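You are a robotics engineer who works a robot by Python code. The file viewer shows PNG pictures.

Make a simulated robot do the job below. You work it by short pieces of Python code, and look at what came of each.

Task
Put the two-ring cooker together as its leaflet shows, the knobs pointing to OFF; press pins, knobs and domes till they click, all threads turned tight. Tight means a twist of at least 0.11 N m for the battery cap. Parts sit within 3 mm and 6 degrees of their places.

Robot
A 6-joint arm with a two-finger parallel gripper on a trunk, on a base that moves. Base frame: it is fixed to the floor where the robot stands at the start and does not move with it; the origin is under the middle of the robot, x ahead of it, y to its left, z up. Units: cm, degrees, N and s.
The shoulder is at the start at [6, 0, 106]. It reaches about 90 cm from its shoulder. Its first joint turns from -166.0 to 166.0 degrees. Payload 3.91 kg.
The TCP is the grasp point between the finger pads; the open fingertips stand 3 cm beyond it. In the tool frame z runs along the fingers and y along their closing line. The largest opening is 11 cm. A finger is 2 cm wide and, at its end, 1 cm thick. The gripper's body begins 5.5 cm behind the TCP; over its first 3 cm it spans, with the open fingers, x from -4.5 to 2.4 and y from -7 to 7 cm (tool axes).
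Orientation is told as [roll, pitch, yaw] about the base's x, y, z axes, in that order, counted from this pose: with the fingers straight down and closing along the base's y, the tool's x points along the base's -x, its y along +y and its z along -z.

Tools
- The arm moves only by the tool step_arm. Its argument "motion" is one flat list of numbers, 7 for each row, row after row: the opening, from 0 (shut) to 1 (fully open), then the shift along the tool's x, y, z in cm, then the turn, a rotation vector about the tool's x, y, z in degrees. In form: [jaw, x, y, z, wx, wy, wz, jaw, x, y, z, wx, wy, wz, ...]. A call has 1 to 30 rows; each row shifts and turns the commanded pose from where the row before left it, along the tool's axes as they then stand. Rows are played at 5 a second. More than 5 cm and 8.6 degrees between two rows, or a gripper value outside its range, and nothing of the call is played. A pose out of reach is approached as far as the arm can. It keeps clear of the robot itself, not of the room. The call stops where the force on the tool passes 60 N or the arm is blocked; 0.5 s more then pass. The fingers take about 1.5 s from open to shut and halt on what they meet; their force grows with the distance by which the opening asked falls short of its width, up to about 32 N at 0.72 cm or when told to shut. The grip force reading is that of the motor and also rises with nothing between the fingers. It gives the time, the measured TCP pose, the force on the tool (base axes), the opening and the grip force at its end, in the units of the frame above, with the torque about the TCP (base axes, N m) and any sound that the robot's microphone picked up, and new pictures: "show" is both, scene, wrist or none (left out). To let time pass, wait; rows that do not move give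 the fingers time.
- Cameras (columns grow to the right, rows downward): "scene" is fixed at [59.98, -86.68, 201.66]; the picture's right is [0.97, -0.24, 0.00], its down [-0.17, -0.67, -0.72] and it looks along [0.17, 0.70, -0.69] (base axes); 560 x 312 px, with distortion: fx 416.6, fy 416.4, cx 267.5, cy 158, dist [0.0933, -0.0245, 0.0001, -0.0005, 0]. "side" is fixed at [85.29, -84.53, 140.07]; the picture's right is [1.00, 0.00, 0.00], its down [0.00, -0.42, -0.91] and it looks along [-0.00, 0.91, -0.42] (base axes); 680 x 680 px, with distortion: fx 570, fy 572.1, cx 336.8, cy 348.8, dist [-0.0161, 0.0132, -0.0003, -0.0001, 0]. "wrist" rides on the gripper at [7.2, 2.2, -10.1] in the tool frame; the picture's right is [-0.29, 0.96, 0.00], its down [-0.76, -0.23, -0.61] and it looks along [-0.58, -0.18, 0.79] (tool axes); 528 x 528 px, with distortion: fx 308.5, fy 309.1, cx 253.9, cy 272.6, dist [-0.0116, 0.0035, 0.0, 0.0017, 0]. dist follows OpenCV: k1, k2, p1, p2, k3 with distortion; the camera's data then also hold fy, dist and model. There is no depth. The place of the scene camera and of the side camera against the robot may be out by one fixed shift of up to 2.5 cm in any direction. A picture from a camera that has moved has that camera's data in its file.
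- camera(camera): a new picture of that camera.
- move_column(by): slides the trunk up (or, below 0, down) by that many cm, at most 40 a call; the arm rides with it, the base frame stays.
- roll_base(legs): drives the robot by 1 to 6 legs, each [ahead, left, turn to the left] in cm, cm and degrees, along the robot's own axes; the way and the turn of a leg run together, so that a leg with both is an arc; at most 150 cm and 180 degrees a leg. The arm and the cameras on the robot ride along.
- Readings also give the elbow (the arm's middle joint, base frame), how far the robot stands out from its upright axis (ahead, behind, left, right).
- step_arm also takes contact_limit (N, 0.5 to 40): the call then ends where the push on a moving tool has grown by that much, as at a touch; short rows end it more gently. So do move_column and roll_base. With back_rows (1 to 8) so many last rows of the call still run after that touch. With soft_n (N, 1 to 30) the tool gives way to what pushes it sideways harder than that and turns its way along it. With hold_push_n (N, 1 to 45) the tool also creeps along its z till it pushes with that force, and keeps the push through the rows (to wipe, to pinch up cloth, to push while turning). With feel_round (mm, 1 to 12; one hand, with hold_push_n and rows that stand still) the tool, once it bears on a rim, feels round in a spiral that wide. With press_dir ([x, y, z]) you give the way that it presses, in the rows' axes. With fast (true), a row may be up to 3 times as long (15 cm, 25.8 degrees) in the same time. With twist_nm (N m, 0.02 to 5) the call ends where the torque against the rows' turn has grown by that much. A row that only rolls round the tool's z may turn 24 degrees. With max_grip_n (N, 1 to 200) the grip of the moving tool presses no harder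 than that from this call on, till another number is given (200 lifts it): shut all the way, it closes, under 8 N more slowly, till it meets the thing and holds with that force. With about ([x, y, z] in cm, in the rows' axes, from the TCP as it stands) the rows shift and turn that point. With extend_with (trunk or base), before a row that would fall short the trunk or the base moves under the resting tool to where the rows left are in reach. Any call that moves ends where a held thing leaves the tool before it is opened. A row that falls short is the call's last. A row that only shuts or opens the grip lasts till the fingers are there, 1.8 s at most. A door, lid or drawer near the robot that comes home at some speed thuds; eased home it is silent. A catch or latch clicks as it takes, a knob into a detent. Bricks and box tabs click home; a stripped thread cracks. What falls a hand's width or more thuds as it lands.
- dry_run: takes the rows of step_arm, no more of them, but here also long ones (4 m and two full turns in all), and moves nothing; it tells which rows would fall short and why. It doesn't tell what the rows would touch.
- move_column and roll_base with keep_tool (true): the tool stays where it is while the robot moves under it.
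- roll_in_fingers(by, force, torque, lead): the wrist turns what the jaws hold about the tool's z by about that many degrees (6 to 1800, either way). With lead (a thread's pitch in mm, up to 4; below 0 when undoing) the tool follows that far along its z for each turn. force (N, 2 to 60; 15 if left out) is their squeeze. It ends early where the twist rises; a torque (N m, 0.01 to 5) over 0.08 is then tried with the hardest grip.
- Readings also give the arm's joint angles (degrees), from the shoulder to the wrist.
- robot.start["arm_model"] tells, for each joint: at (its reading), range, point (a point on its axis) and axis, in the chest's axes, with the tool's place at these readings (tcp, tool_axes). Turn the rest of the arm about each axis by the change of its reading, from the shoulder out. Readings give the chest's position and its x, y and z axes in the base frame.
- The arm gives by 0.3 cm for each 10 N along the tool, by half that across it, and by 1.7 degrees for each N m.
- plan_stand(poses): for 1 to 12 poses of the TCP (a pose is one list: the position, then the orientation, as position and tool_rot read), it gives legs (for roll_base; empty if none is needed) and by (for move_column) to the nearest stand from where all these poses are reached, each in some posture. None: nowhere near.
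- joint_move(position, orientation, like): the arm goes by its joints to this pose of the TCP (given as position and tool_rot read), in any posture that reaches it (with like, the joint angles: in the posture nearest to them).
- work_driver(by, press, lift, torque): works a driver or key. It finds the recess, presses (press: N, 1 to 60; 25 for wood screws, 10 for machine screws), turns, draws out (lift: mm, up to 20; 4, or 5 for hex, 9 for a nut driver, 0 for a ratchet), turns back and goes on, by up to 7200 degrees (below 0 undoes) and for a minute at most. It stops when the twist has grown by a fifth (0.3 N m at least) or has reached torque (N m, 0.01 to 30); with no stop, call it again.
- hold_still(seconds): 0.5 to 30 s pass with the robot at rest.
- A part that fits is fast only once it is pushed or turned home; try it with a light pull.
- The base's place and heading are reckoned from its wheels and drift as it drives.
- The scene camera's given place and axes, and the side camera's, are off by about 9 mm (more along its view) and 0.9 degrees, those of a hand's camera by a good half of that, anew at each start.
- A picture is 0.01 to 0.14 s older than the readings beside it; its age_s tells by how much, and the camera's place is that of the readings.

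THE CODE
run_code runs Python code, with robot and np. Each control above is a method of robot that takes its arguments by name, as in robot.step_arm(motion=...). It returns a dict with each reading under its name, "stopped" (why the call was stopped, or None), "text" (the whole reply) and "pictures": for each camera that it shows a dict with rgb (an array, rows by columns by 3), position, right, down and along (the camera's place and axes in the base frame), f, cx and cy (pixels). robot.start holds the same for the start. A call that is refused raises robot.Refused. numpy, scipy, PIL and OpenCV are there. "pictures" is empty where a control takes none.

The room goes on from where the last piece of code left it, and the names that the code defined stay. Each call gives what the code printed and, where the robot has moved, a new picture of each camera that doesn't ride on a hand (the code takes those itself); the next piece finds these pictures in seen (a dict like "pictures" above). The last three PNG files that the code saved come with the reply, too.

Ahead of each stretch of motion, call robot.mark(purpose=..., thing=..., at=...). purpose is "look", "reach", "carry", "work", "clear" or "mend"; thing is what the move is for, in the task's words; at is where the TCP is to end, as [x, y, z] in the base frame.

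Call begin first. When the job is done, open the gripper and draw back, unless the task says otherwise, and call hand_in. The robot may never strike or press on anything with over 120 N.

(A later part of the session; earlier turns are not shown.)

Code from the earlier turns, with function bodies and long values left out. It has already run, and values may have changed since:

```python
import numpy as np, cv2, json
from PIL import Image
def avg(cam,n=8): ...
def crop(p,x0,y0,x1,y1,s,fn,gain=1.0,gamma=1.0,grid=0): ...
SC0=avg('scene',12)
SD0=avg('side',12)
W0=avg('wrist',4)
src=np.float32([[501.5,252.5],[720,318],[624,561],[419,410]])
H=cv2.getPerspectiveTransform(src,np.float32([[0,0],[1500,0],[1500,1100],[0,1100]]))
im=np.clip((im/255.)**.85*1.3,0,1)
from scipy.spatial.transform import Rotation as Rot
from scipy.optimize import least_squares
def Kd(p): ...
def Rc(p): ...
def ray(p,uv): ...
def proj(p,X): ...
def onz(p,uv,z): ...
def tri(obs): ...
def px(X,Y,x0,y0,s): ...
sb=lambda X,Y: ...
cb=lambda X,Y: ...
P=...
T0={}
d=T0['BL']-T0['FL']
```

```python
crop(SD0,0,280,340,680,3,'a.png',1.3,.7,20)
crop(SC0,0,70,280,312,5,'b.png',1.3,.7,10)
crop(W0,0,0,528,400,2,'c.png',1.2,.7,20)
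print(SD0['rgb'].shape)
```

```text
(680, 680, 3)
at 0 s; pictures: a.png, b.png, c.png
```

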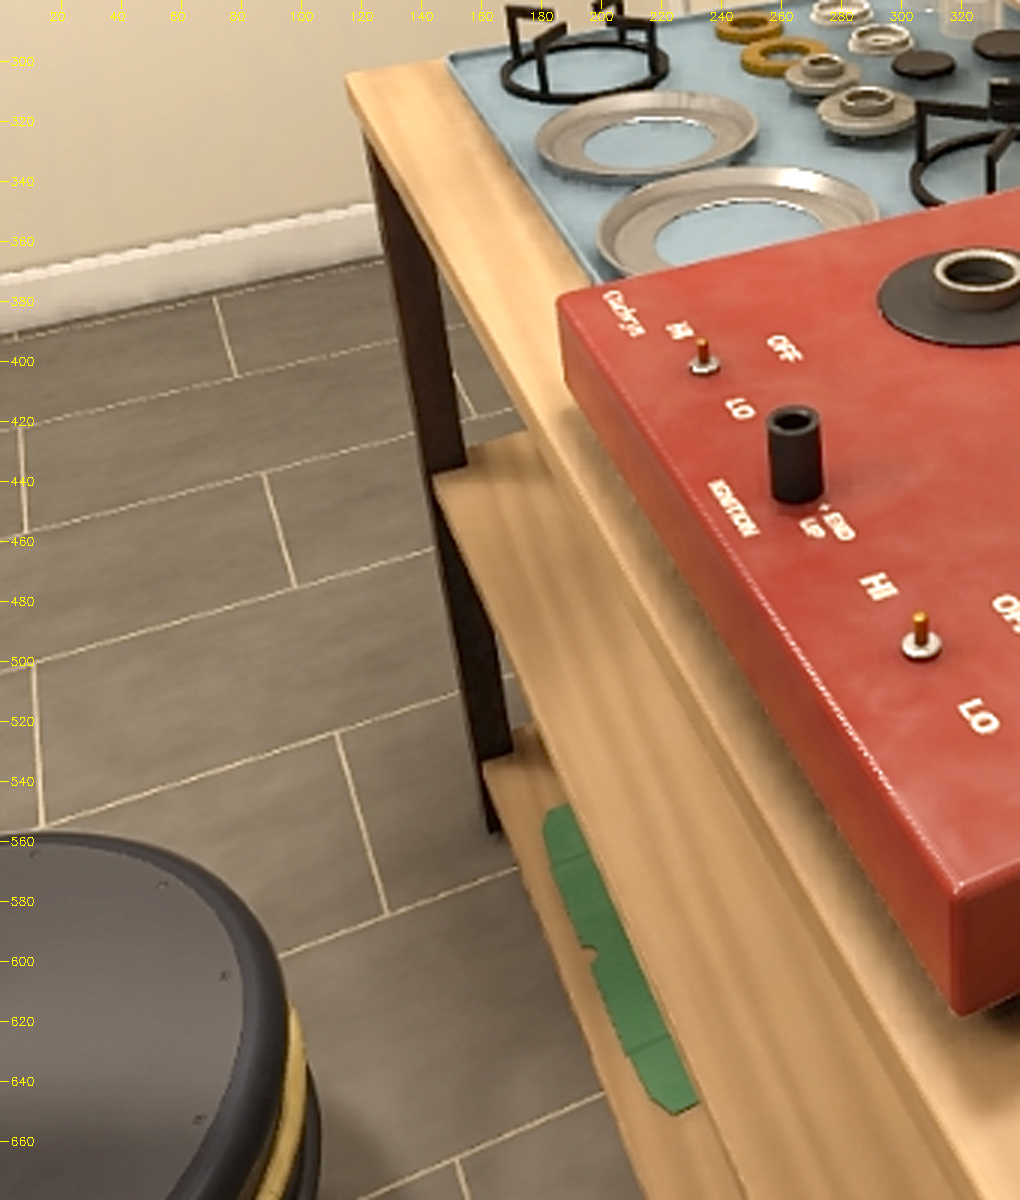

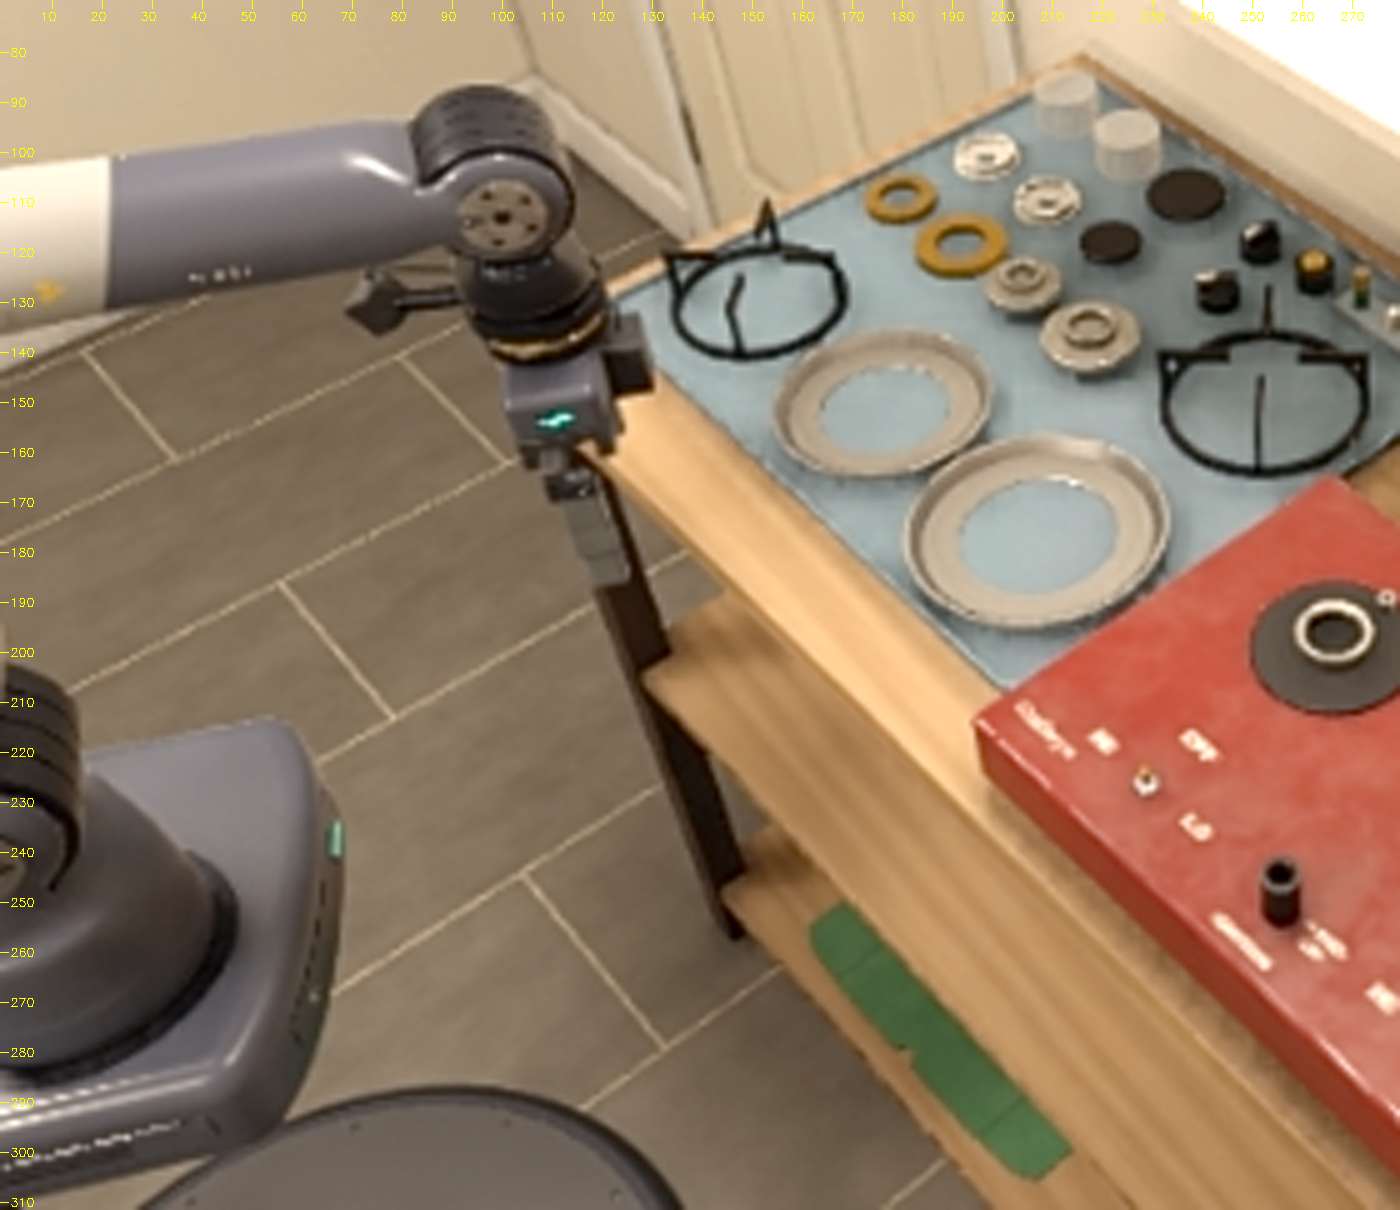

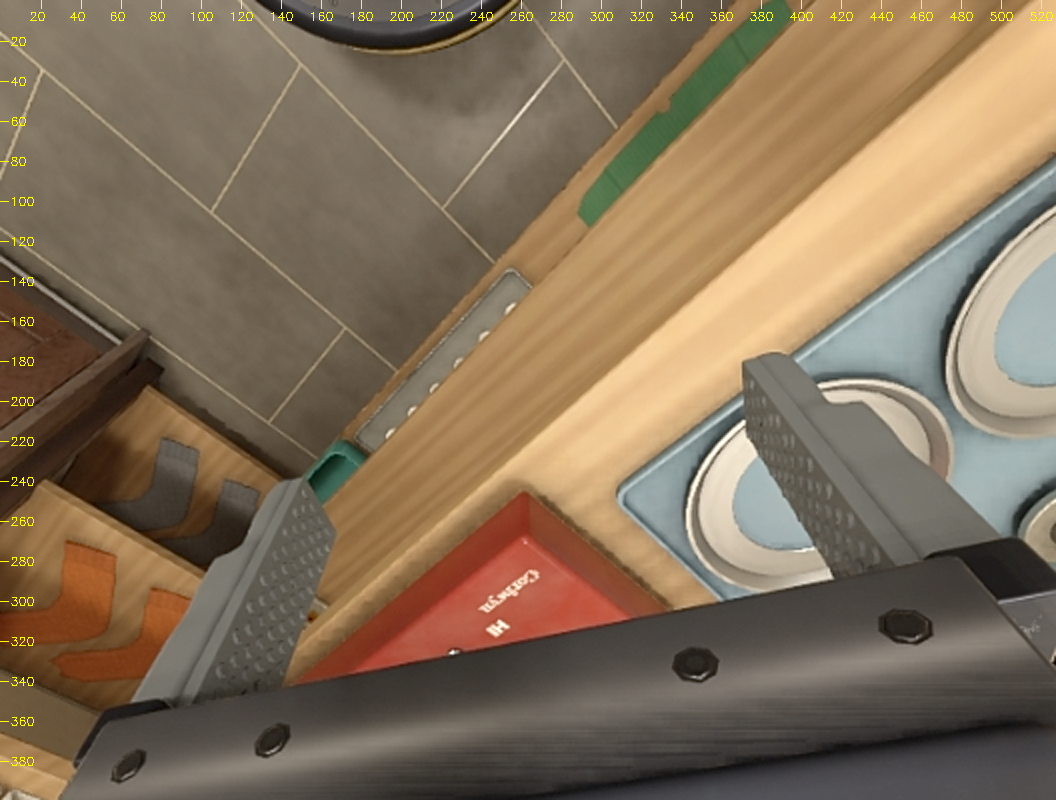

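```python
TH=np.radians(30.5); U=np.array([np.cos(TH),np.sin(TH),0]); V=np.array([-np.sin(TH),np.cos(TH),0])
uvz=lambda X:np.array([X@U,X@V,X[2]])
for k,(a,b) in {'low':((161,533),(144.5,247)),'mid':((143.5,438.5),(128,205.5)),'foot':((163,557),(146,257)),'tabBL':((322,269),(216,80))}.items():
    X,r=tri([(SD0,a),(SC0,b)]); print(k,X,uvz(X),np.array(r).ravel())
for uv in [(115.5,305),(180,420),(240,530),(324,679)]:
    X=onz(SD0,uv,84.5);print('edge',X,uvz(X))
for uv in [(117,158),(150,190),(200,240),(275,311)]:
    X=onz(SC0,uv,84.5);print('edge sc',X,uvz(X))
for k,X in T0.items(): print(k,uvz(X))
for ks in (['pin1','psL','psR'],['dome2','stemL'],['pin1'],['pin1','psR','dome2','trayS']):
    try:
        r=robot.plan_stand(poses=[[*T0[k][:2],T0[k][2]+2,0,0,30] for k in ks]); print(ks,r['text'])
    except Exception as e: print(e)
```

```text
low [26.61 60.8   5.32] [53.79 38.88  5.32] [-0.74  0.57  0.35 -0.42]
mid [26.46 58.98 43.45] [52.74 37.39 43.45] [-2.16  1.36  1.1  -1.11]
foot [24.98 63.26 -7.62] [53.63 41.82 -7.62] [-0.48  0.39  0.23 -0.29]
tabBL [79.19 94.36 85.12] [116.12  41.11  85.12] [-3.53  1.42  2.14 -1.2 ]
edge [23.61 64.1  84.5 ] [52.87 43.25 84.5 ]
edge [56.54  4.43 84.5 ] [ 50.97 -24.88  84.5 ]
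edge [ 71.9  -23.87  84.5 ] [ 49.83 -57.06  84.5 ]
edge [ 83.94 -45.59  84.5 ] [ 49.18 -81.89  84.5 ]
edge sc [30.69 47.36 84.5 ] [50.48 25.23 84.5 ]
edge sc [42.66 26.48 84.5 ] [50.19  1.16 84.5 ]
edge sc [57.92 -0.6  84.5 ] [ 49.6  -29.91  84.5 ]
edge sc [ 76.12 -30.62  84.5 ] [ 50.05 -65.02  84.5 ]
FL [ 52.27 -25.54  92.78]
BL [ 85.98 -24.78  92.12]
BR [ 85.65 -76.14  91.29]
sockL [ 73.89 -37.7   94.25]
sockR [ 73.81 -63.82  93.74]
tube [ 56.72 -50.39  96.27]
stemL [ 56.8  -37.7   94.33]
stemR [ 56.73 -63.55  93.69]
psL [ 79.29 -37.46  93.37]
psR [ 78.26 -63.81  92.9 ]
pin1 [106.37 -16.14  88.3 ]
pin2 [106.87 -11.55  88.07]
bat [107.03  -7.42  89.74]
bcap [106.98  -1.69  87.86]
capB [106.66  14.91  86.31]
capS [97.   14.19 86.5 ]
baseB [86.92  4.8  88.29]
baseS [87.28 14.27 88.3 ]
crownB [87.63 23.78 86.22]
crownS [87.73 32.78 86.34]
bez1 [97.19 23.37 86.26]
bez2 [97.58 32.92 86.22]
dome1 [107.2   23.69  88.85]
dome2 [106.65  31.72  89.39]
knob1 [99.42  2.72 87.86]
knob2 [106.71   4.85  87.76]
trayS [69.97 11.   86.42]
trayB [69.79 -9.14 86.25]
tFR [111.06 -20.95  85.7 ]
tBL [114.78  39.4   85.21]
leafBR [ 91.55 -86.2   82.68]
shelf [ 81.87 -44.07 130.17]
shelf2 [ 83.23  15.72 130.32]
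['pin1', 'psL', 'psR'] legs: None
by: None
['dome2', 'stemL'] legs: None
by: None
['pin1'] legs: None
by: None
['pin1', 'psR', 'dome2', 'trayS'] legs: None
by: None
at 0 s; pictures: scene, side
```

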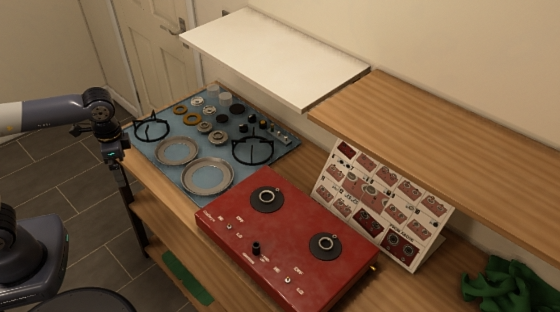

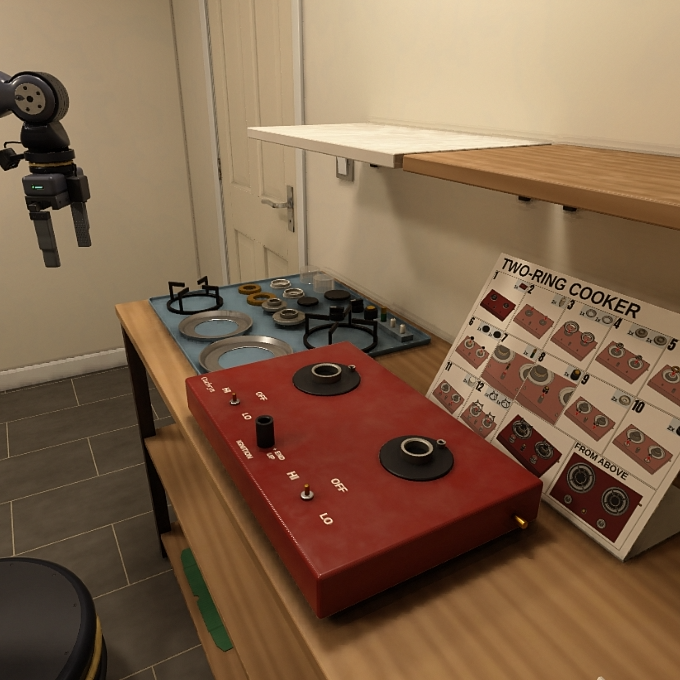

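```python
sa=lambda X,Y:px(X,Y,0,280,3); sc_=lambda X,Y:px(X,Y,0,70,5); wc=lambda X,Y:px(X,Y,0,0,2)
for q in [(387,914),(337,732),(297,587),(265,473),(457,1160),(43,826),(34,663),(236,377),(215,297)]: print('side',q,onz(SD0,sa(*q),0))
for q in [(667,1048),(525,874),(395,718),(279,581),(505,463),(402,355),(178,459),(84,352),(945,1160)]: print('scene',q,onz(SC0,sc_(*q),0))
for q in [(562,60),(443,207),(301,66),(213,212),(345,327),(270,423),(42,71)]: print('wrist',q,onz(W0,wc(*q),0))
tcp=np.array(robot.start['position'])
for dy in(-6,6): print(proj(SD0,tcp+[0,dy,-3]),proj(SC0,tcp+[0,dy,-3]),proj(W0,tcp+[0,dy,-3]))
wr=np.array([41.25,5.29,31.04])+robot.start['chest position']; print(proj(SD0,wr+[0,-4.5,0]),proj(SC0,wr+[0,-4.5,0]))
crop(SD0,0,60,130,290,6,'a.png',1.3,.7,10)
crop(SC0,60,80,150,200,10,'b.png',1.3,.7,10)
```

```text
side (387, 914) [20.67 44.5   0.  ]
side (337, 732) [ 5.88 71.34  0.  ]
side (297, 587) [-9.21 98.67  0.  ]
side (265, 473) [-24.06 125.38   0.  ]
side (457, 1160) [35.98 17.09  0.  ]
side (43, 826) [-21.17  56.48   0.  ]
side (34, 663) [-36.18  83.41   0.  ]
side (236, 377) [-39.62 152.77   0.  ]
side (215, 297) [-54.63 180.14   0.  ]
scene (667, 1048) [19.16 45.47  0.  ]
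scene (525, 874) [ 3.92 72.03  0.  ]
scene (395, 718) [-11.84  99.34   0.  ]
scene (279, 581) [-27.58 126.54   0.  ]
scene (505, 463) [ -1.05 142.37   0.  ]
scene (402, 355) [-15.88 169.09   0.  ]
scene (178, 459) [-42.88 153.59   0.  ]
scene (84, 352) [-58.4  180.07   0.  ]
scene (945, 1160) [46.29 25.42  0.  ]
wrist (562, 60) [34.85 16.43  0.  ]
wrist (443, 207) [49.18 -9.38  0.  ]
wrist (301, 66) [ 23.2  -24.45  -0.  ]
wrist (213, 212) [ 37.56 -50.17   0.  ]
wrist (345, 327) [ 63.78 -36.09   0.  ]
wrist (270, 423) [ 78.36 -61.73   0.  ]
wrist (42, 71) [ 11.26 -65.53   0.  ]
[ 51.15 276.08] [128.94 191.42] [143.37 257.  ]
[ 82.72 254.82] [128.65 162.49] [379.5  194.02]
[ 20.41 107.78] [106.55 121.87]
at 0 s; pictures: a.png, b.png
```

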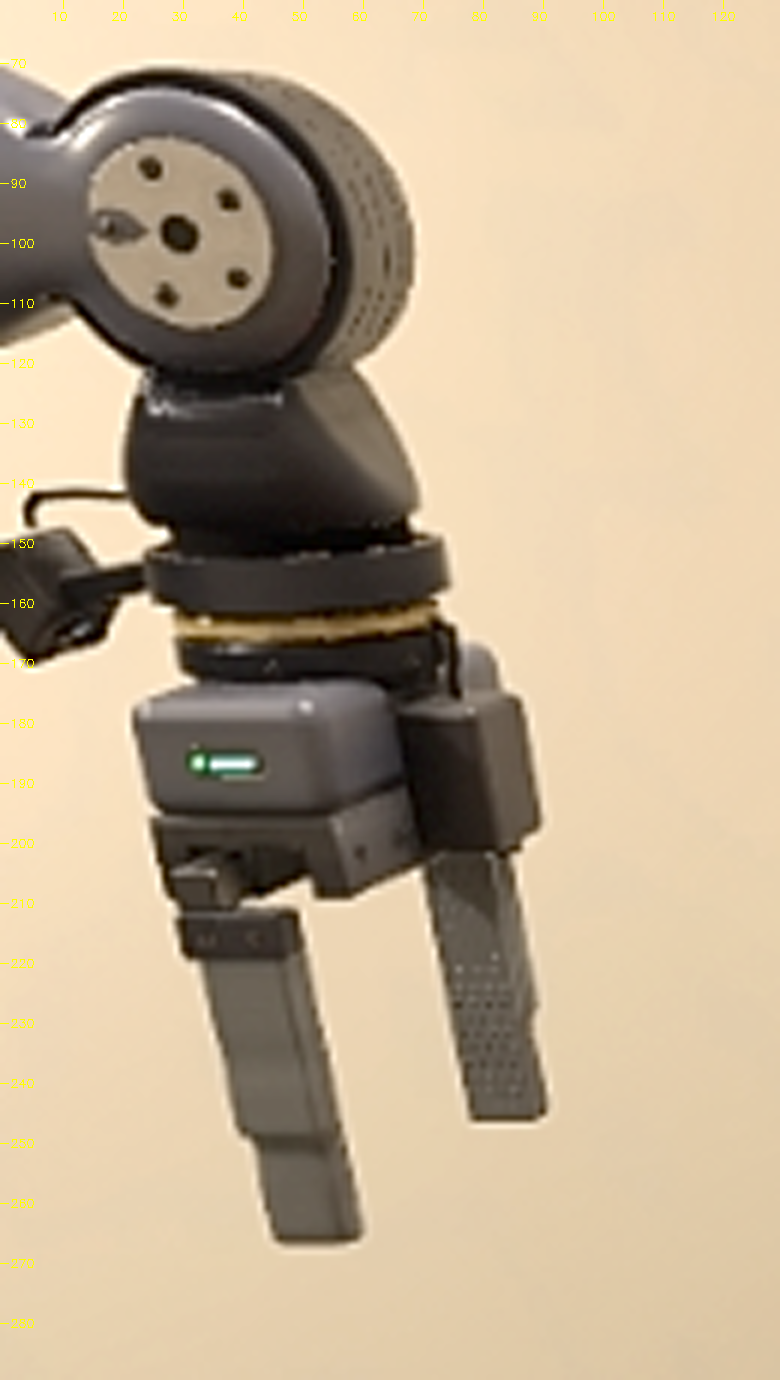

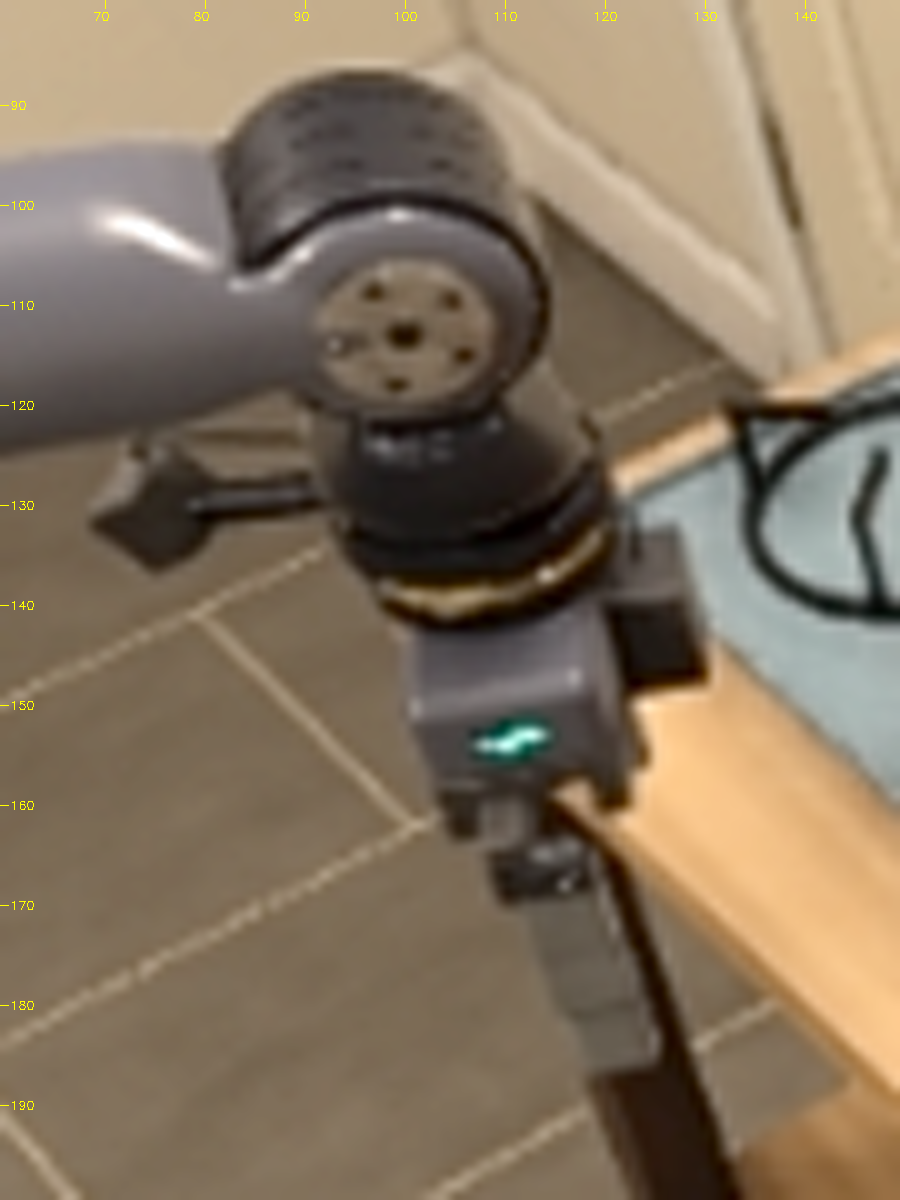

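```python
def corr(p,c):
    q=dict(p); R=Rot.from_rotvec(np.radians(c[3:])).as_matrix(); M=Rc(p)@R.T
    q['position']=np.array(p['position'])+c[:3]; q['right'],q['down'],q['along']=M; return q
R0=np.diag([-1.,1,-1])
def Rtool(rpy): return Rot.from_euler('xyz',rpy,degrees=True).as_matrix()@R0
def wcorr(p,c):
    # correction in the camera's own axes
    M=Rc(p); return corr(p,np.r_[c[:3]@M,c[3:]@M])
tl_side={(0,0):(387,914),(0,1):(337,732),(0,2):(297,587),(0,3):(265,473),(0,-1):(457,1160),(-1,1):(43,826),(-1,2):(34,663),(0,4):(236,377),(0,5):(215,297)}
tl_sc={(0,0):(667,1048),(0,1):(525,874),(0,2):(395,718),(0,3):(279,581),(1,3):(505,463),(1,4):(402,355),(0,4):(178,459),(0,5):(84,352)}
tl_w={(0,-1):(562,60),(0,-2):(443,207),(-1,-2):(301,66),(-1,-3):(213,212),(0,-3):(345,327),(0,-4):(270,423),(-2,-3):(42,71)}
names=[k for k in P if k not in('shelf','shelf2','leafBR')]
Wobs={'FL':wc(524,540),'stemL':None}
flat=['FL','BL','BR']
def res(x,ret=False):
    sd=corr(SD0,x[0:6]); sc=corr(SC0,x[6:12]); w=wcorr(W0,x[12:18])
    ox,oy,th,a,b,dcap=x[18:24]; sh=x[24:27]; X=dict(zip(names,x[27:].reshape(-1,3)))
    u=np.array([np.cos(th),np.sin(th),0]);v=np.array([-u[1],u[0],0]); r=[]
    for cam,tl,f in((sd,tl_side,sa),(sc,tl_sc,sc_),(w,tl_w,wc)):
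        pts=np.array([np.array([ox,oy,0])+i*a*u+j*b*v for i,j in tl]); r+=list((proj(cam,pts)-np.array([f(*q) for q in tl.values()])).ravel()/.5)
    r+=list((proj(sd,tcp+[0,-6,-3])-(53.3,265.8))/.7)+list((proj(sd,tcp+[0,6,-3])-(84.8,245.2))/.7)+list((proj(sc,tcp+[0,-6.5,-3])-(121.3,186.4))/.7)
    cap=tcp+[0,0,20.5]+dcap*np.array([.15,-.989,0])
    r+=list((proj(sd,cap)-(29.7,98.3))/1.)+list((proj(sc,cap)-(99.8,112.8))/1.)
    pts=np.array([X[k] for k in names])
    r+=list((proj(sd,pts)-[P[k][0] for k in names]).ravel()/.5)+list((proj(sc,pts)-[P[k][1] for k in names]).ravel()/.5)
    r+=list((proj(w,X['FL'])-Wobs['FL'])/1.)
    for p_,q_ in(('FL','BL'),('BL','BR'),('sockL','sockR'),('stemL','stemR'),('psL','psR'),('pin1','pin2'),('bez1','bez2'),('knob1','knob2')): r.append((X[p_][2]-X[q_][2])/.15)
    r+=list((x[0:3]-sh)/.7)+list((x[6:9]-sh)/.7)+list(sh/1.5)+list(x[3:6]/.7)+list(x[9:12]/.7)+list(x[12:15]/.35)+list(x[15:18]/.4)
    if ret: return sd,sc,w,X
    return np.array(r)
x0=np.r_[np.zeros(18),20,44,.52,30,30,4.5,0,0,0,np.array([T0[k] for k in names]).ravel()]
s=least_squares(res,x0); print(s.cost,len(s.fun)); print(s.x[:27]); print(np.degrees(s.x[20])); print(s.fun[:60])
SD,SC,W,T1=res(s.x,True); CSD,CSC,CW=s.x[0:6].copy(),s.x[6:12].copy(),s.x[12:18].copy()
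d=T1['BR']-T1['BL'];print(np.degrees(np.arctan2(d[1],d[0])),np.linalg.norm(d))
d=T1['BL']-T1['FL'];print(np.degrees(np.arctan2(d[1],d[0])),np.linalg.norm(d))
TH=s.x[20]; U=np.array([np.cos(TH),np.sin(TH),0]); V=np.array([-np.sin(TH),np.cos(TH),0])
for k,X in T1.items(): print(k,X,uvz(X))
for k,(a,b) in {'low':((161,533),(144.5,247)),'mid':((143.5,438.5),(128,205.5)),'foot':((163,557),(146,257)),'tabBL':((322,269),(216,80)),'sh':P['shelf'],'sh2':P['shelf2'],'leaf':P['leafBR']}.items():
    X,r=tri([(SD,a),(SC,b)]); print(k,X,uvz(X),np.array(r).ravel())
```

```text
25.52780772975816 209
[-0.39 -0.   -0.82 -0.33 -0.29  0.16  0.38  0.42 -1.12 -0.81 -0.   -0.71 -0.38  0.21 -0.17 -0.87 -0.09 -0.25 21.67 41.56  0.51 30.31 30.21  3.8  -0.01  0.19
 -0.88]
29.230969770224746
[ 0.74  1.26 -0.26  0.31 -0.48  0.95 -0.76 -0.44 -0.67 -1.72  0.27  0.52  0.15 -0.13  0.83 -0.12  0.   -0.1  -0.37  0.29 -0.92 -0.51  0.13  0.25  0.81  0.4
  1.4   0.54 -0.72 -0.08 -0.12  0.26 -0.12 -1.11  0.89 -0.77 -1.25  1.89 -0.37 -1.34 -1.57  1.21  1.42  0.25 -0.3  -0.01  1.08 -0.22 -0.24  0.21 -0.09  0.18
  0.27  0.24  0.12 -0.66  0.14  0.14 -0.24  0.33]
-60.45915732253166 49.246265704741205
29.947062585271098 31.74300378857584
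FL [59.18  0.71 93.48] [ 51.99 -28.29  93.48]
BL [86.69 16.55 93.47] [ 83.73 -27.89  93.47]
BR [110.97 -26.29  93.5 ] [ 84.   -77.13  93.5 ]
sockL [83.01  0.38 95.43] [ 72.62 -40.2   95.43]
sockR [ 95.45 -21.56  95.44] [ 72.77 -65.43  95.44]
tube [ 74.92 -18.19  97.29] [ 56.5  -52.46  97.29]
stemL [68.82 -7.52 95.23] [ 56.39 -40.17  95.23]
stemR [ 81.26 -29.41  95.22] [ 56.55 -65.35  95.22]
psL [87.32  3.04 94.67] [ 77.68 -39.99  94.67]
psR [ 99.1  -19.46  94.68] [ 76.98 -65.38  94.68]
pin1 [99.36 33.33 89.84] [102.98 -19.44  89.84]
pin2 [97.51 36.94 89.82] [103.13 -15.38  89.82]
bat [95.62 40.65 91.21] [103.3  -11.22  91.21]
bcap [92.84 45.28 89.41] [103.13  -5.83  89.41]
capB [84.67 58.74 87.83] [102.57   9.91  87.83]
capS [77.07 53.77 87.89] [93.51  9.29 87.89]
baseB [73.26 41.51 89.51] [84.2   0.45 89.51]
baseS [68.99 49.47 89.45] [84.36  9.48 89.45]
crownB [64.7  57.37 87.45] [84.48 18.47 87.45]
crownS [60.47 64.81 87.51] [84.42 27.03 87.51]
bez1 [72.82 61.47 87.57] [93.57 18.08 87.57]
bez2 [68.54 69.29 87.56] [93.65 26.99 87.56]
dome1 [80.84 66.23 90.16] [102.89  18.32  90.16]
dome2 [76.62 72.64 90.62] [102.34  25.97  90.62]
knob1 [84.59 45.52 89.28] [96.05 -1.59 89.28]
knob2 [89.53 50.54 89.28] [102.81   0.38  89.28]
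trayS [56.21 38.82 87.47] [68.01  6.43 87.47]
trayB [65.81 22.06 87.48] [ 68.2  -12.89  87.48]
tFR [105.44  31.2   87.64] [107.25 -24.26  87.64]
tBL [79.6  82.36 86.76] [109.68  33.    86.76]
low [30.   52.01 11.06] [51.57 30.74 11.06] [ 0.22 -0.17 -0.1   0.13]
mid [29.47 51.53 46.49] [50.88 30.58 46.49] [-0.42  0.27  0.21 -0.22]
foot [28.58 53.97 -0.94] [51.29 33.14 -0.94] [ 0.28 -0.23 -0.13  0.17]
tabBL [79.86 84.38 86.65] [110.89  34.64  86.65] [-0.47  0.2   0.28 -0.17]
sh [ 92.74   0.12 129.55] [ 80.99 -45.18 129.55] [-0.13  0.05  0.06 -0.03]
sh2 [ 64.78  50.13 129.36] [ 81.01  12.11 129.36] [ 0. -0. -0.  0.]
leaf [120.21 -32.3   86.11] [ 89.13 -86.89  86.11] [-0.98  0.06  0.38 -0.06]
at 0 s; pictures: none, as the robot has not moved
```

```python
for q in [(735,0),(600,150),(500,268),(360,420)]: print('low edge',uvz(onz(W,wc(*q),11)))
for uv in [(161,533),(180,580),(213,679)]: print('low side',uvz(onz(SD,uv,11)))
for uv in [(115.5,305),(180,420),(240,530),(324,679)]: print('top',uvz(onz(SD,uv,86.3)))
print('rack',[uvz(onz(W,wc(*q),0)) for q in[(160,370),(148,330),(5,255)]])
Rt=Rtool(robot.start['tool_rot'])
im=W0['rgb'].copy()
c=crop(W0,40,160,528,360,3,'a.png',1.3,.8,20)
for sy in(-1,1):
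    pts=np.array([[1,sy*5.5,-3],[1,sy*5.5,3],[-1,sy*5.5,3],[-1,sy*5.5,-3],[-1,sy*5.5,3],[1,sy*5.5,3],[1,sy*6.5,3],[1,sy*6.5,1]])
    uv=proj(W,tcp+pts@Rt.T); print(uv)
    cv2.polylines(c,[(((uv-[40,160])+.5)*3).astype(np.int32)],False,(255,0,0),1)
Image.fromarray(c).save('a.png')
crop(W0,100,220,190,330,10,'b.png',1.6,.8,10);crop(W0,350,165,450,265,10,'c.png',1.3,.8,10)
```

```text
low edge [51.27 16.4  11.  ]
low edge [51.36 -8.66 11.  ]
low edge [ 52.19 -32.56  11.  ]
low edge [ 51.82 -74.1   11.  ]
low side [51.5  30.76 11.  ]
low side [51.75  9.45 11.  ]
low side [ 50.66 -23.76  11.  ]
top [49.97 33.59 86.3 ]
top [ 49.93 -29.24  86.3 ]
top [ 49.69 -59.32  86.3 ]
top [ 49.72 -82.7   86.3 ]
rack [array([  15.48, -100.61,    0.  ]), array([  9.83, -94.08,   0.  ]), array([-16.6 , -99.45,   0.  ])]
[[107.1  317.44]
 [151.41 230.19]
 [169.15 260.81]
 [136.13 351.4 ]
 [169.15 260.81]
 [151.41 230.19]
 [133.97 235.09]
 [120.7  257.93]]
[[438.83 241.86]
 [375.12 167.9 ]
 [377.42 207.63]
 [434.64 291.46]
 [377.42 207.63]
 [375.12 167.9 ]
 [398.7  161.39]
 [417.77 179.02]]
at 0 s; pictures: a.png, b.png, c.png
```

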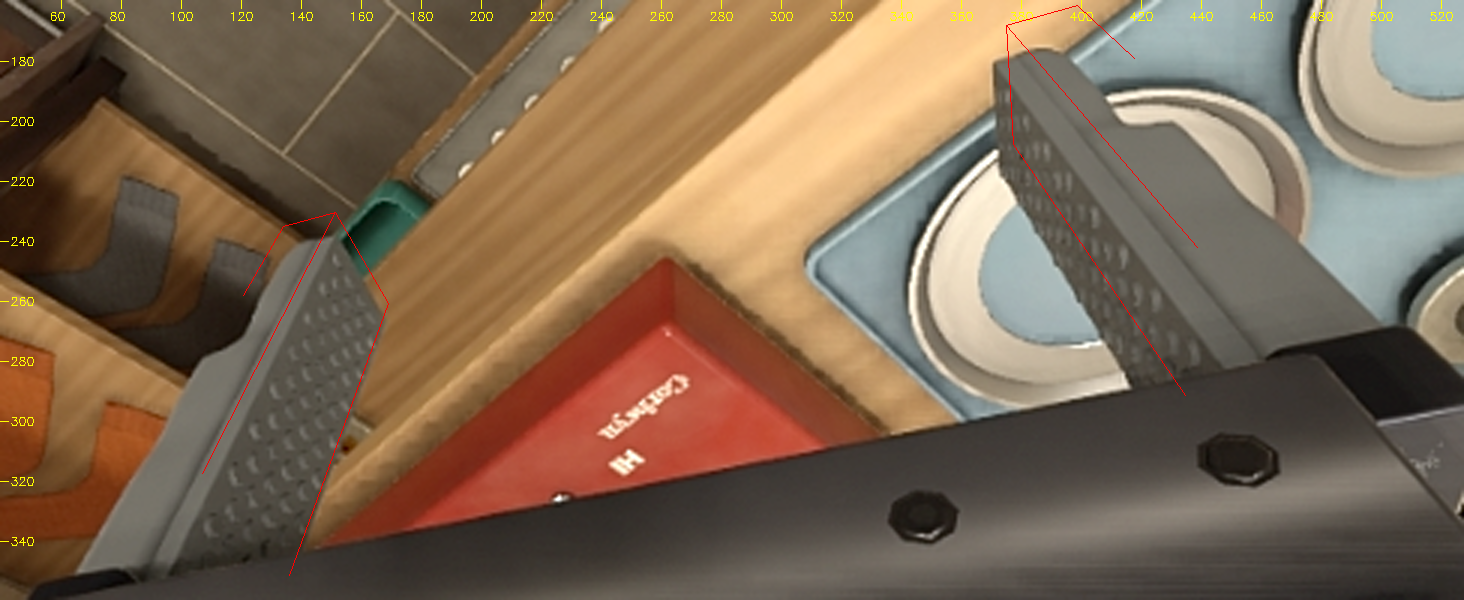

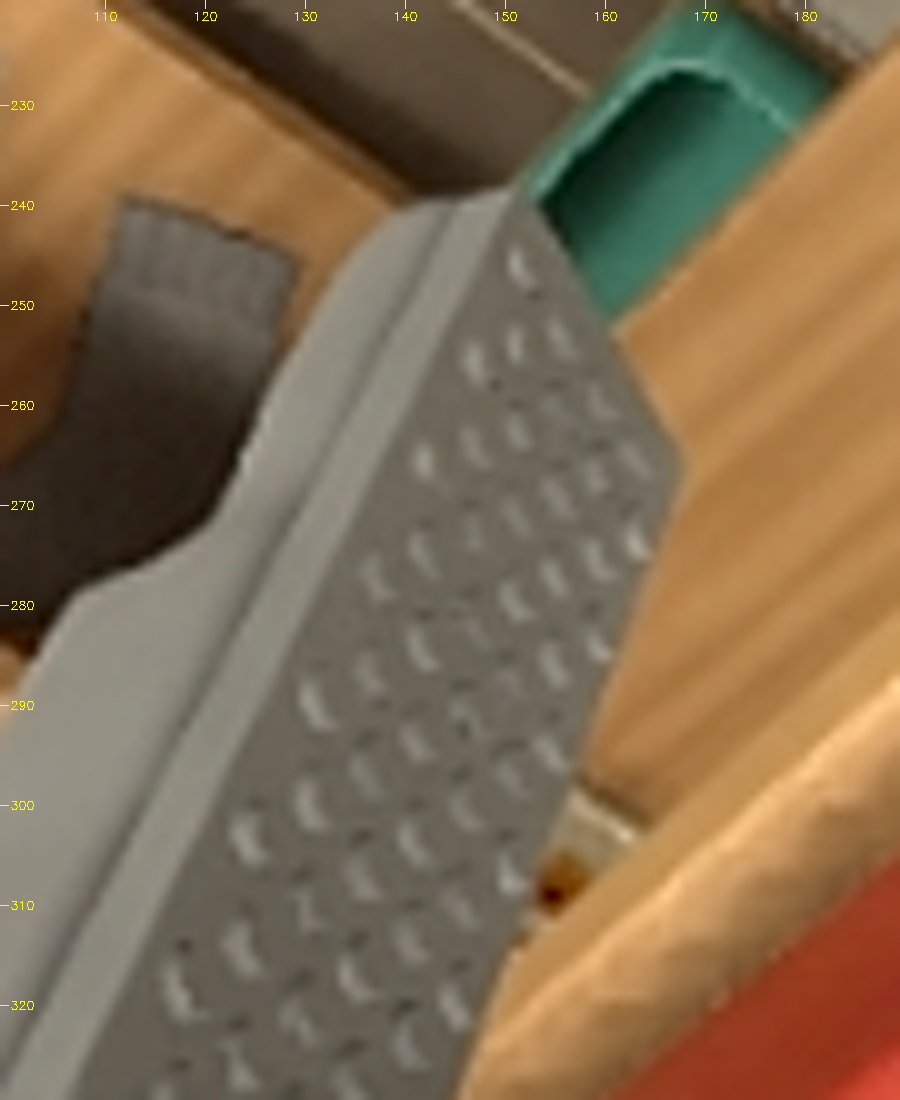

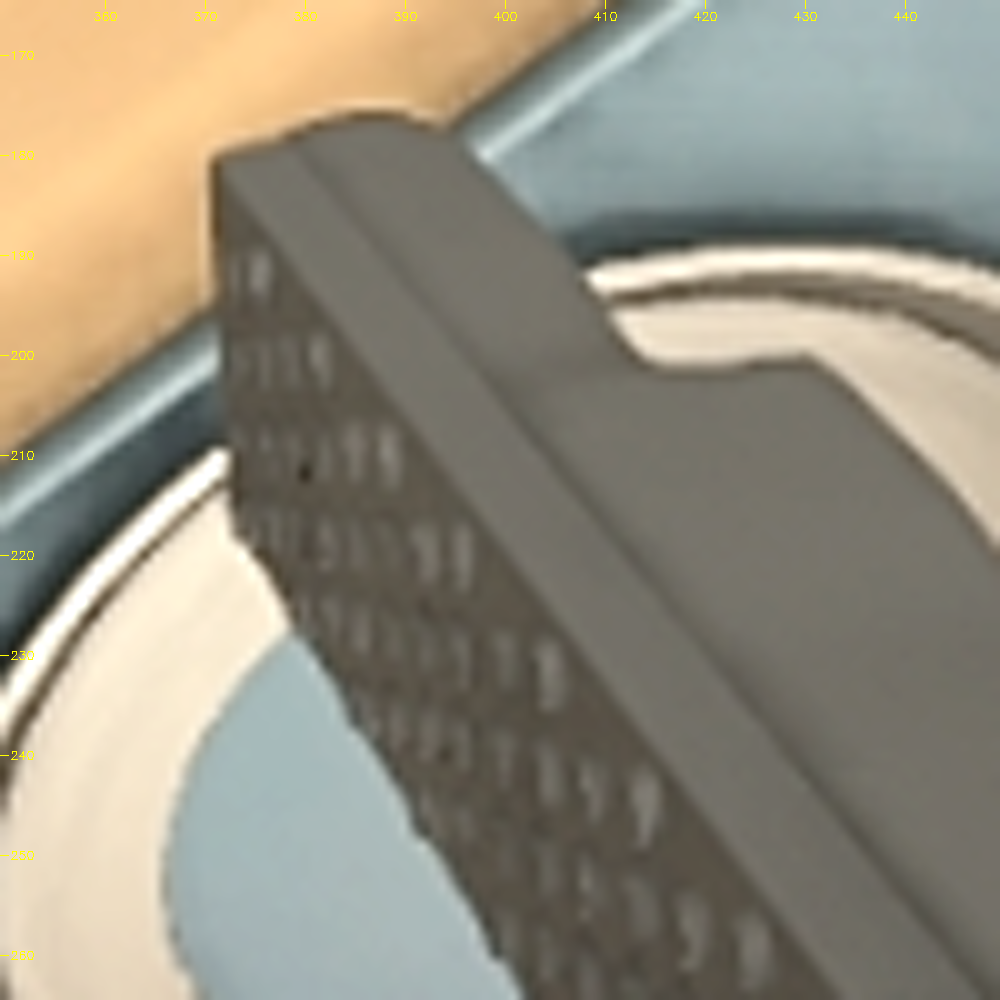

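```python
AM=robot.start['arm_model']; JI=[0,1,3,4,5,6]
Q0=np.array(AM['at'])[JI]; JP=np.array(AM['point'])[JI]; JA=np.array(AM['axis'])[JI]; JA/=np.linalg.norm(JA,axis=1)[:,None]; JR=np.array(AM['range'])[JI]
def fk(q):
    R=np.eye(3);t=np.zeros(3);pts=[]
    for i in range(6):
        pts.append(R@JP[i]+t); Ri=Rot.from_rotvec(JA[i]*np.radians(q[i]-Q0[i])).as_matrix()
        t=t+R@(JP[i]-Ri@JP[i]); R=R@Ri
    return R@np.array(AM['tcp'])+t, R@np.array(AM['tool_axes']).T, np.array(pts)
def ik(p,R,cp,cR,q=None):
    q=Q0 if q is None else q
    pl=cR.T@(p-cp); Rl=cR.T@R
    f=lambda q:(lambda a:np.r_[a[0]-pl,20*Rot.from_matrix(a[1]@Rl.T).as_rotvec()])(fk(q))
    s=least_squares(f,np.clip(q,JR[:,0]+.01,JR[:,1]-.01),bounds=(JR[:,0],JR[:,1]))
    return s.x,np.linalg.norm(s.fun),fk(s.x)[2]@cR.T+cp
TH=np.radians(29.5); U=np.array([np.cos(TH),np.sin(TH),0]); V=np.array([-np.sin(TH),np.cos(TH),0]); Z=np.array([0,0,1.])
B=lambda u,v,z=0:u*U+v*V+z*Z
def Rty(tilt,yaw):
    "fingers lean forward by tilt, in the vertical plane at yaw (deg, from the bench normal)"
    return Rot.from_euler('z',np.degrees(TH)+yaw,degrees=True).as_matrix()@Rot.from_euler('y',-tilt,degrees=True).as_matrix()@R0
def shelf_clear(pts):
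    e,w=pts[2],pts[4]; m=99
    for t in np.linspace(0,1,20):
        a=uvz(e+(w-e)*t); du=max(80.5-a[0],0); dz=max(126.5-a[2],0); m=min(m,np.hypot(du,dz)-5)
    return m
print(Rty(28,0)[:,2])
cp=B(19.5,-20,106.1); cR=Rot.from_euler('z',TH).as_matrix()
for (u,v,z,t,y) in [(96,-19,99,28,0),(102,-19.4,92,28,0),(102,-19.4,92,25,0),(102,-19.4,97,28,0),(77,-40,98,28,-20),(77,-40,103,28,-20),(77,-65,98,28,-40),(72.7,-65.4,100,0,-40),(84.4,9.5,92,0,20),(84.4,9.5,99,0,20)]:
    q,e,pts=ik(B(u,v,z),Rty(t,y),cp,cR); print((u,v,z,t,y),q,round(e,2),'clear',round(shelf_clear(pts),1))
for k,X in T1.items(): print(k,uvz(X),end='; ')
```

```text
[ 0.41  0.23 -0.88]
(96, -19, 99, 28, 0) [-1.   57.48 46.69 -0.67 47.85  1.32] 0.0 clear 1.9
(102, -19.4, 92, 28, 0) [-0.56 74.61 25.06 -0.36 52.36  0.71] 0.0 clear 7.8
(102, -19.4, 92, 25, 0) [-0.56 77.06 19.19 -0.3  58.77  0.65] 0.0 clear 8.1
(102, -19.4, 97, 28, 0) [-0.57 71.67 22.33 -0.34 58.02  0.67] 0.0 clear 4.4
(77, -40, 98, 28, -20) [21.39 36.56 86.94  1.31 28.51 -2.4 ] 0.0 clear 11.3
(77, -40, 103, 28, -20) [21.39 32.06 84.03  1.06 35.93 -2.1 ] 0.0 clear 8.7
(77, -65, 98, 28, -40) [41.26 54.49 54.19  0.82 43.33 -1.73] 0.0 clear 10.0
(72.7, -65.4, 100, 0, -40) [43.82 65.6  25.04 -0.03 89.35 -3.82] 0.0 clear 4.8
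(84.4, 9.5, 92, 0, 20) [-26.64  70.54  29.15  -0.02  80.34   6.64] 0.0 clear 7.3
(84.4, 9.5, 99, 0, 20) [-26.64  67.19  23.71  -0.02  89.13   6.64] 0.0 clear 1.5
FL [ 51.86 -28.53  93.48]; BL [ 83.6  -28.28  93.47]; BR [ 83.64 -77.53  93.5 ]; sockL [ 72.43 -40.54  95.43]; sockR [ 72.46 -65.77  95.44]; tube [ 56.25 -52.73  97.29]; stemL [ 56.2  -40.43  95.23]; stemR [ 56.24 -65.61  95.22]; psL [ 77.5  -40.35  94.67]; psR [ 76.67 -65.74  94.68]; pin1 [102.89 -19.92  89.84]; pin2 [103.06 -15.86  89.82]; bat [103.24 -11.7   91.21]; bcap [103.1   -6.31  89.41]; capB [102.62   9.43  87.83]; capS [93.56  8.85 87.89]; baseB [84.2   0.05 89.51]; baseS [84.4   9.09 89.45]; crownB [84.57 18.07 87.45]; crownS [84.54 26.63 87.51]; bez1 [93.65 17.64 87.57]; bez2 [93.77 26.55 87.56]; dome1 [102.97  17.83  90.16]; dome2 [102.46  25.49  90.62]; knob1 [96.04 -2.04 89.28]; knob2 [102.81  -0.1   89.28]; trayS [68.04  6.11 87.47]; trayB [ 68.14 -13.21  87.48]; tFR [107.14 -24.76  87.64]; tBL [109.83  32.49  86.76];
at 0 s; pictures: none, as the robot has not moved
```

```python
LAST=dict(robot.start)
def upd(r):
    global LAST
    LAST=r; return r
def brief(r):
    p=np.array(r['position']); print('t',r['time'],'uvz',uvz(p),'rot',r['tool_rot'],'F',r['wrist_force'],'T',r['wrist_torque'],'gap',r['finger_gap'],'gf',r['grip_force'],'stop',r['stopped'],'chestz',r['chest position'][2])
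    for l in r['text'].split('\n'):
        if l.split(':')[0] not in ('time','position','tool_rot','wrist_force','wrist_torque','finger_gap','grip_force','joint angles','elbow','trunk travel left (down, up)','robot x, y, heading','stands out','chest position','chest axes'): print('   >',l)
def leg_to(u,v,h=29.5):
    x,y,h0=LAST['robot x, y, heading']; d=B(u,v)[:2]-[x,y]; dt=np.radians(h-h0); a=np.radians(h0)+dt/2
    l=np.array([[np.cos(a),np.sin(a)],[-np.sin(a),np.cos(a)]])@d/np.sinc(dt/2/np.pi)
    return [float(l[0]),float(l[1]),float(h-h0)]
robot.mark(purpose='reach',thing='pin',at=[float(a) for a in B(102,-19.9,92)])
L=leg_to(19.5,-20); print(L)
r=upd(robot.roll_base(legs=[L])); print(r['text'])
x,y,h=r['robot x, y, heading']; print(uvz(np.array([x,y,0])))
W1=avg('wrist',4); Image.fromarray(W1['rgb']).resize((1056,1056),Image.LANCZOS).save('a.png')
```

```text
[24.00603736111439, -14.658673767206432, 29.5]
time: 2.0
position: [59.07, 17.43, 116.5]
tool_rot: [0.0, 0.0, 30.2]
wrist_force: [0.2, 0.6, -0.6]
wrist_torque: [-0.02, 0.0, 0.0]
finger_gap: 11.0
grip_force: 0.1
joint angles: [-8.7, 8.5, 0.0, 85.7, 0.0, 85.9, 8.7]
elbow: [32.97, -3.74, 142.58]
trunk travel left (down, up): [-50.0, 9.0]
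robot x, y, heading: [26.28, -8.35, 30.2]
stands out: [45.8, 29.6, 29.6, 29.6]
chest position: [25.97, -7.83, 105.85]
chest axes: [[0.8646, 0.5024, 0.0001], [-0.5024, 0.8646, -0.0008], [-0.0005, 0.0006, 1.0]]
[ 18.76 -20.21   0.  ]
at 2 s; pictures: scene, side, a.png
```

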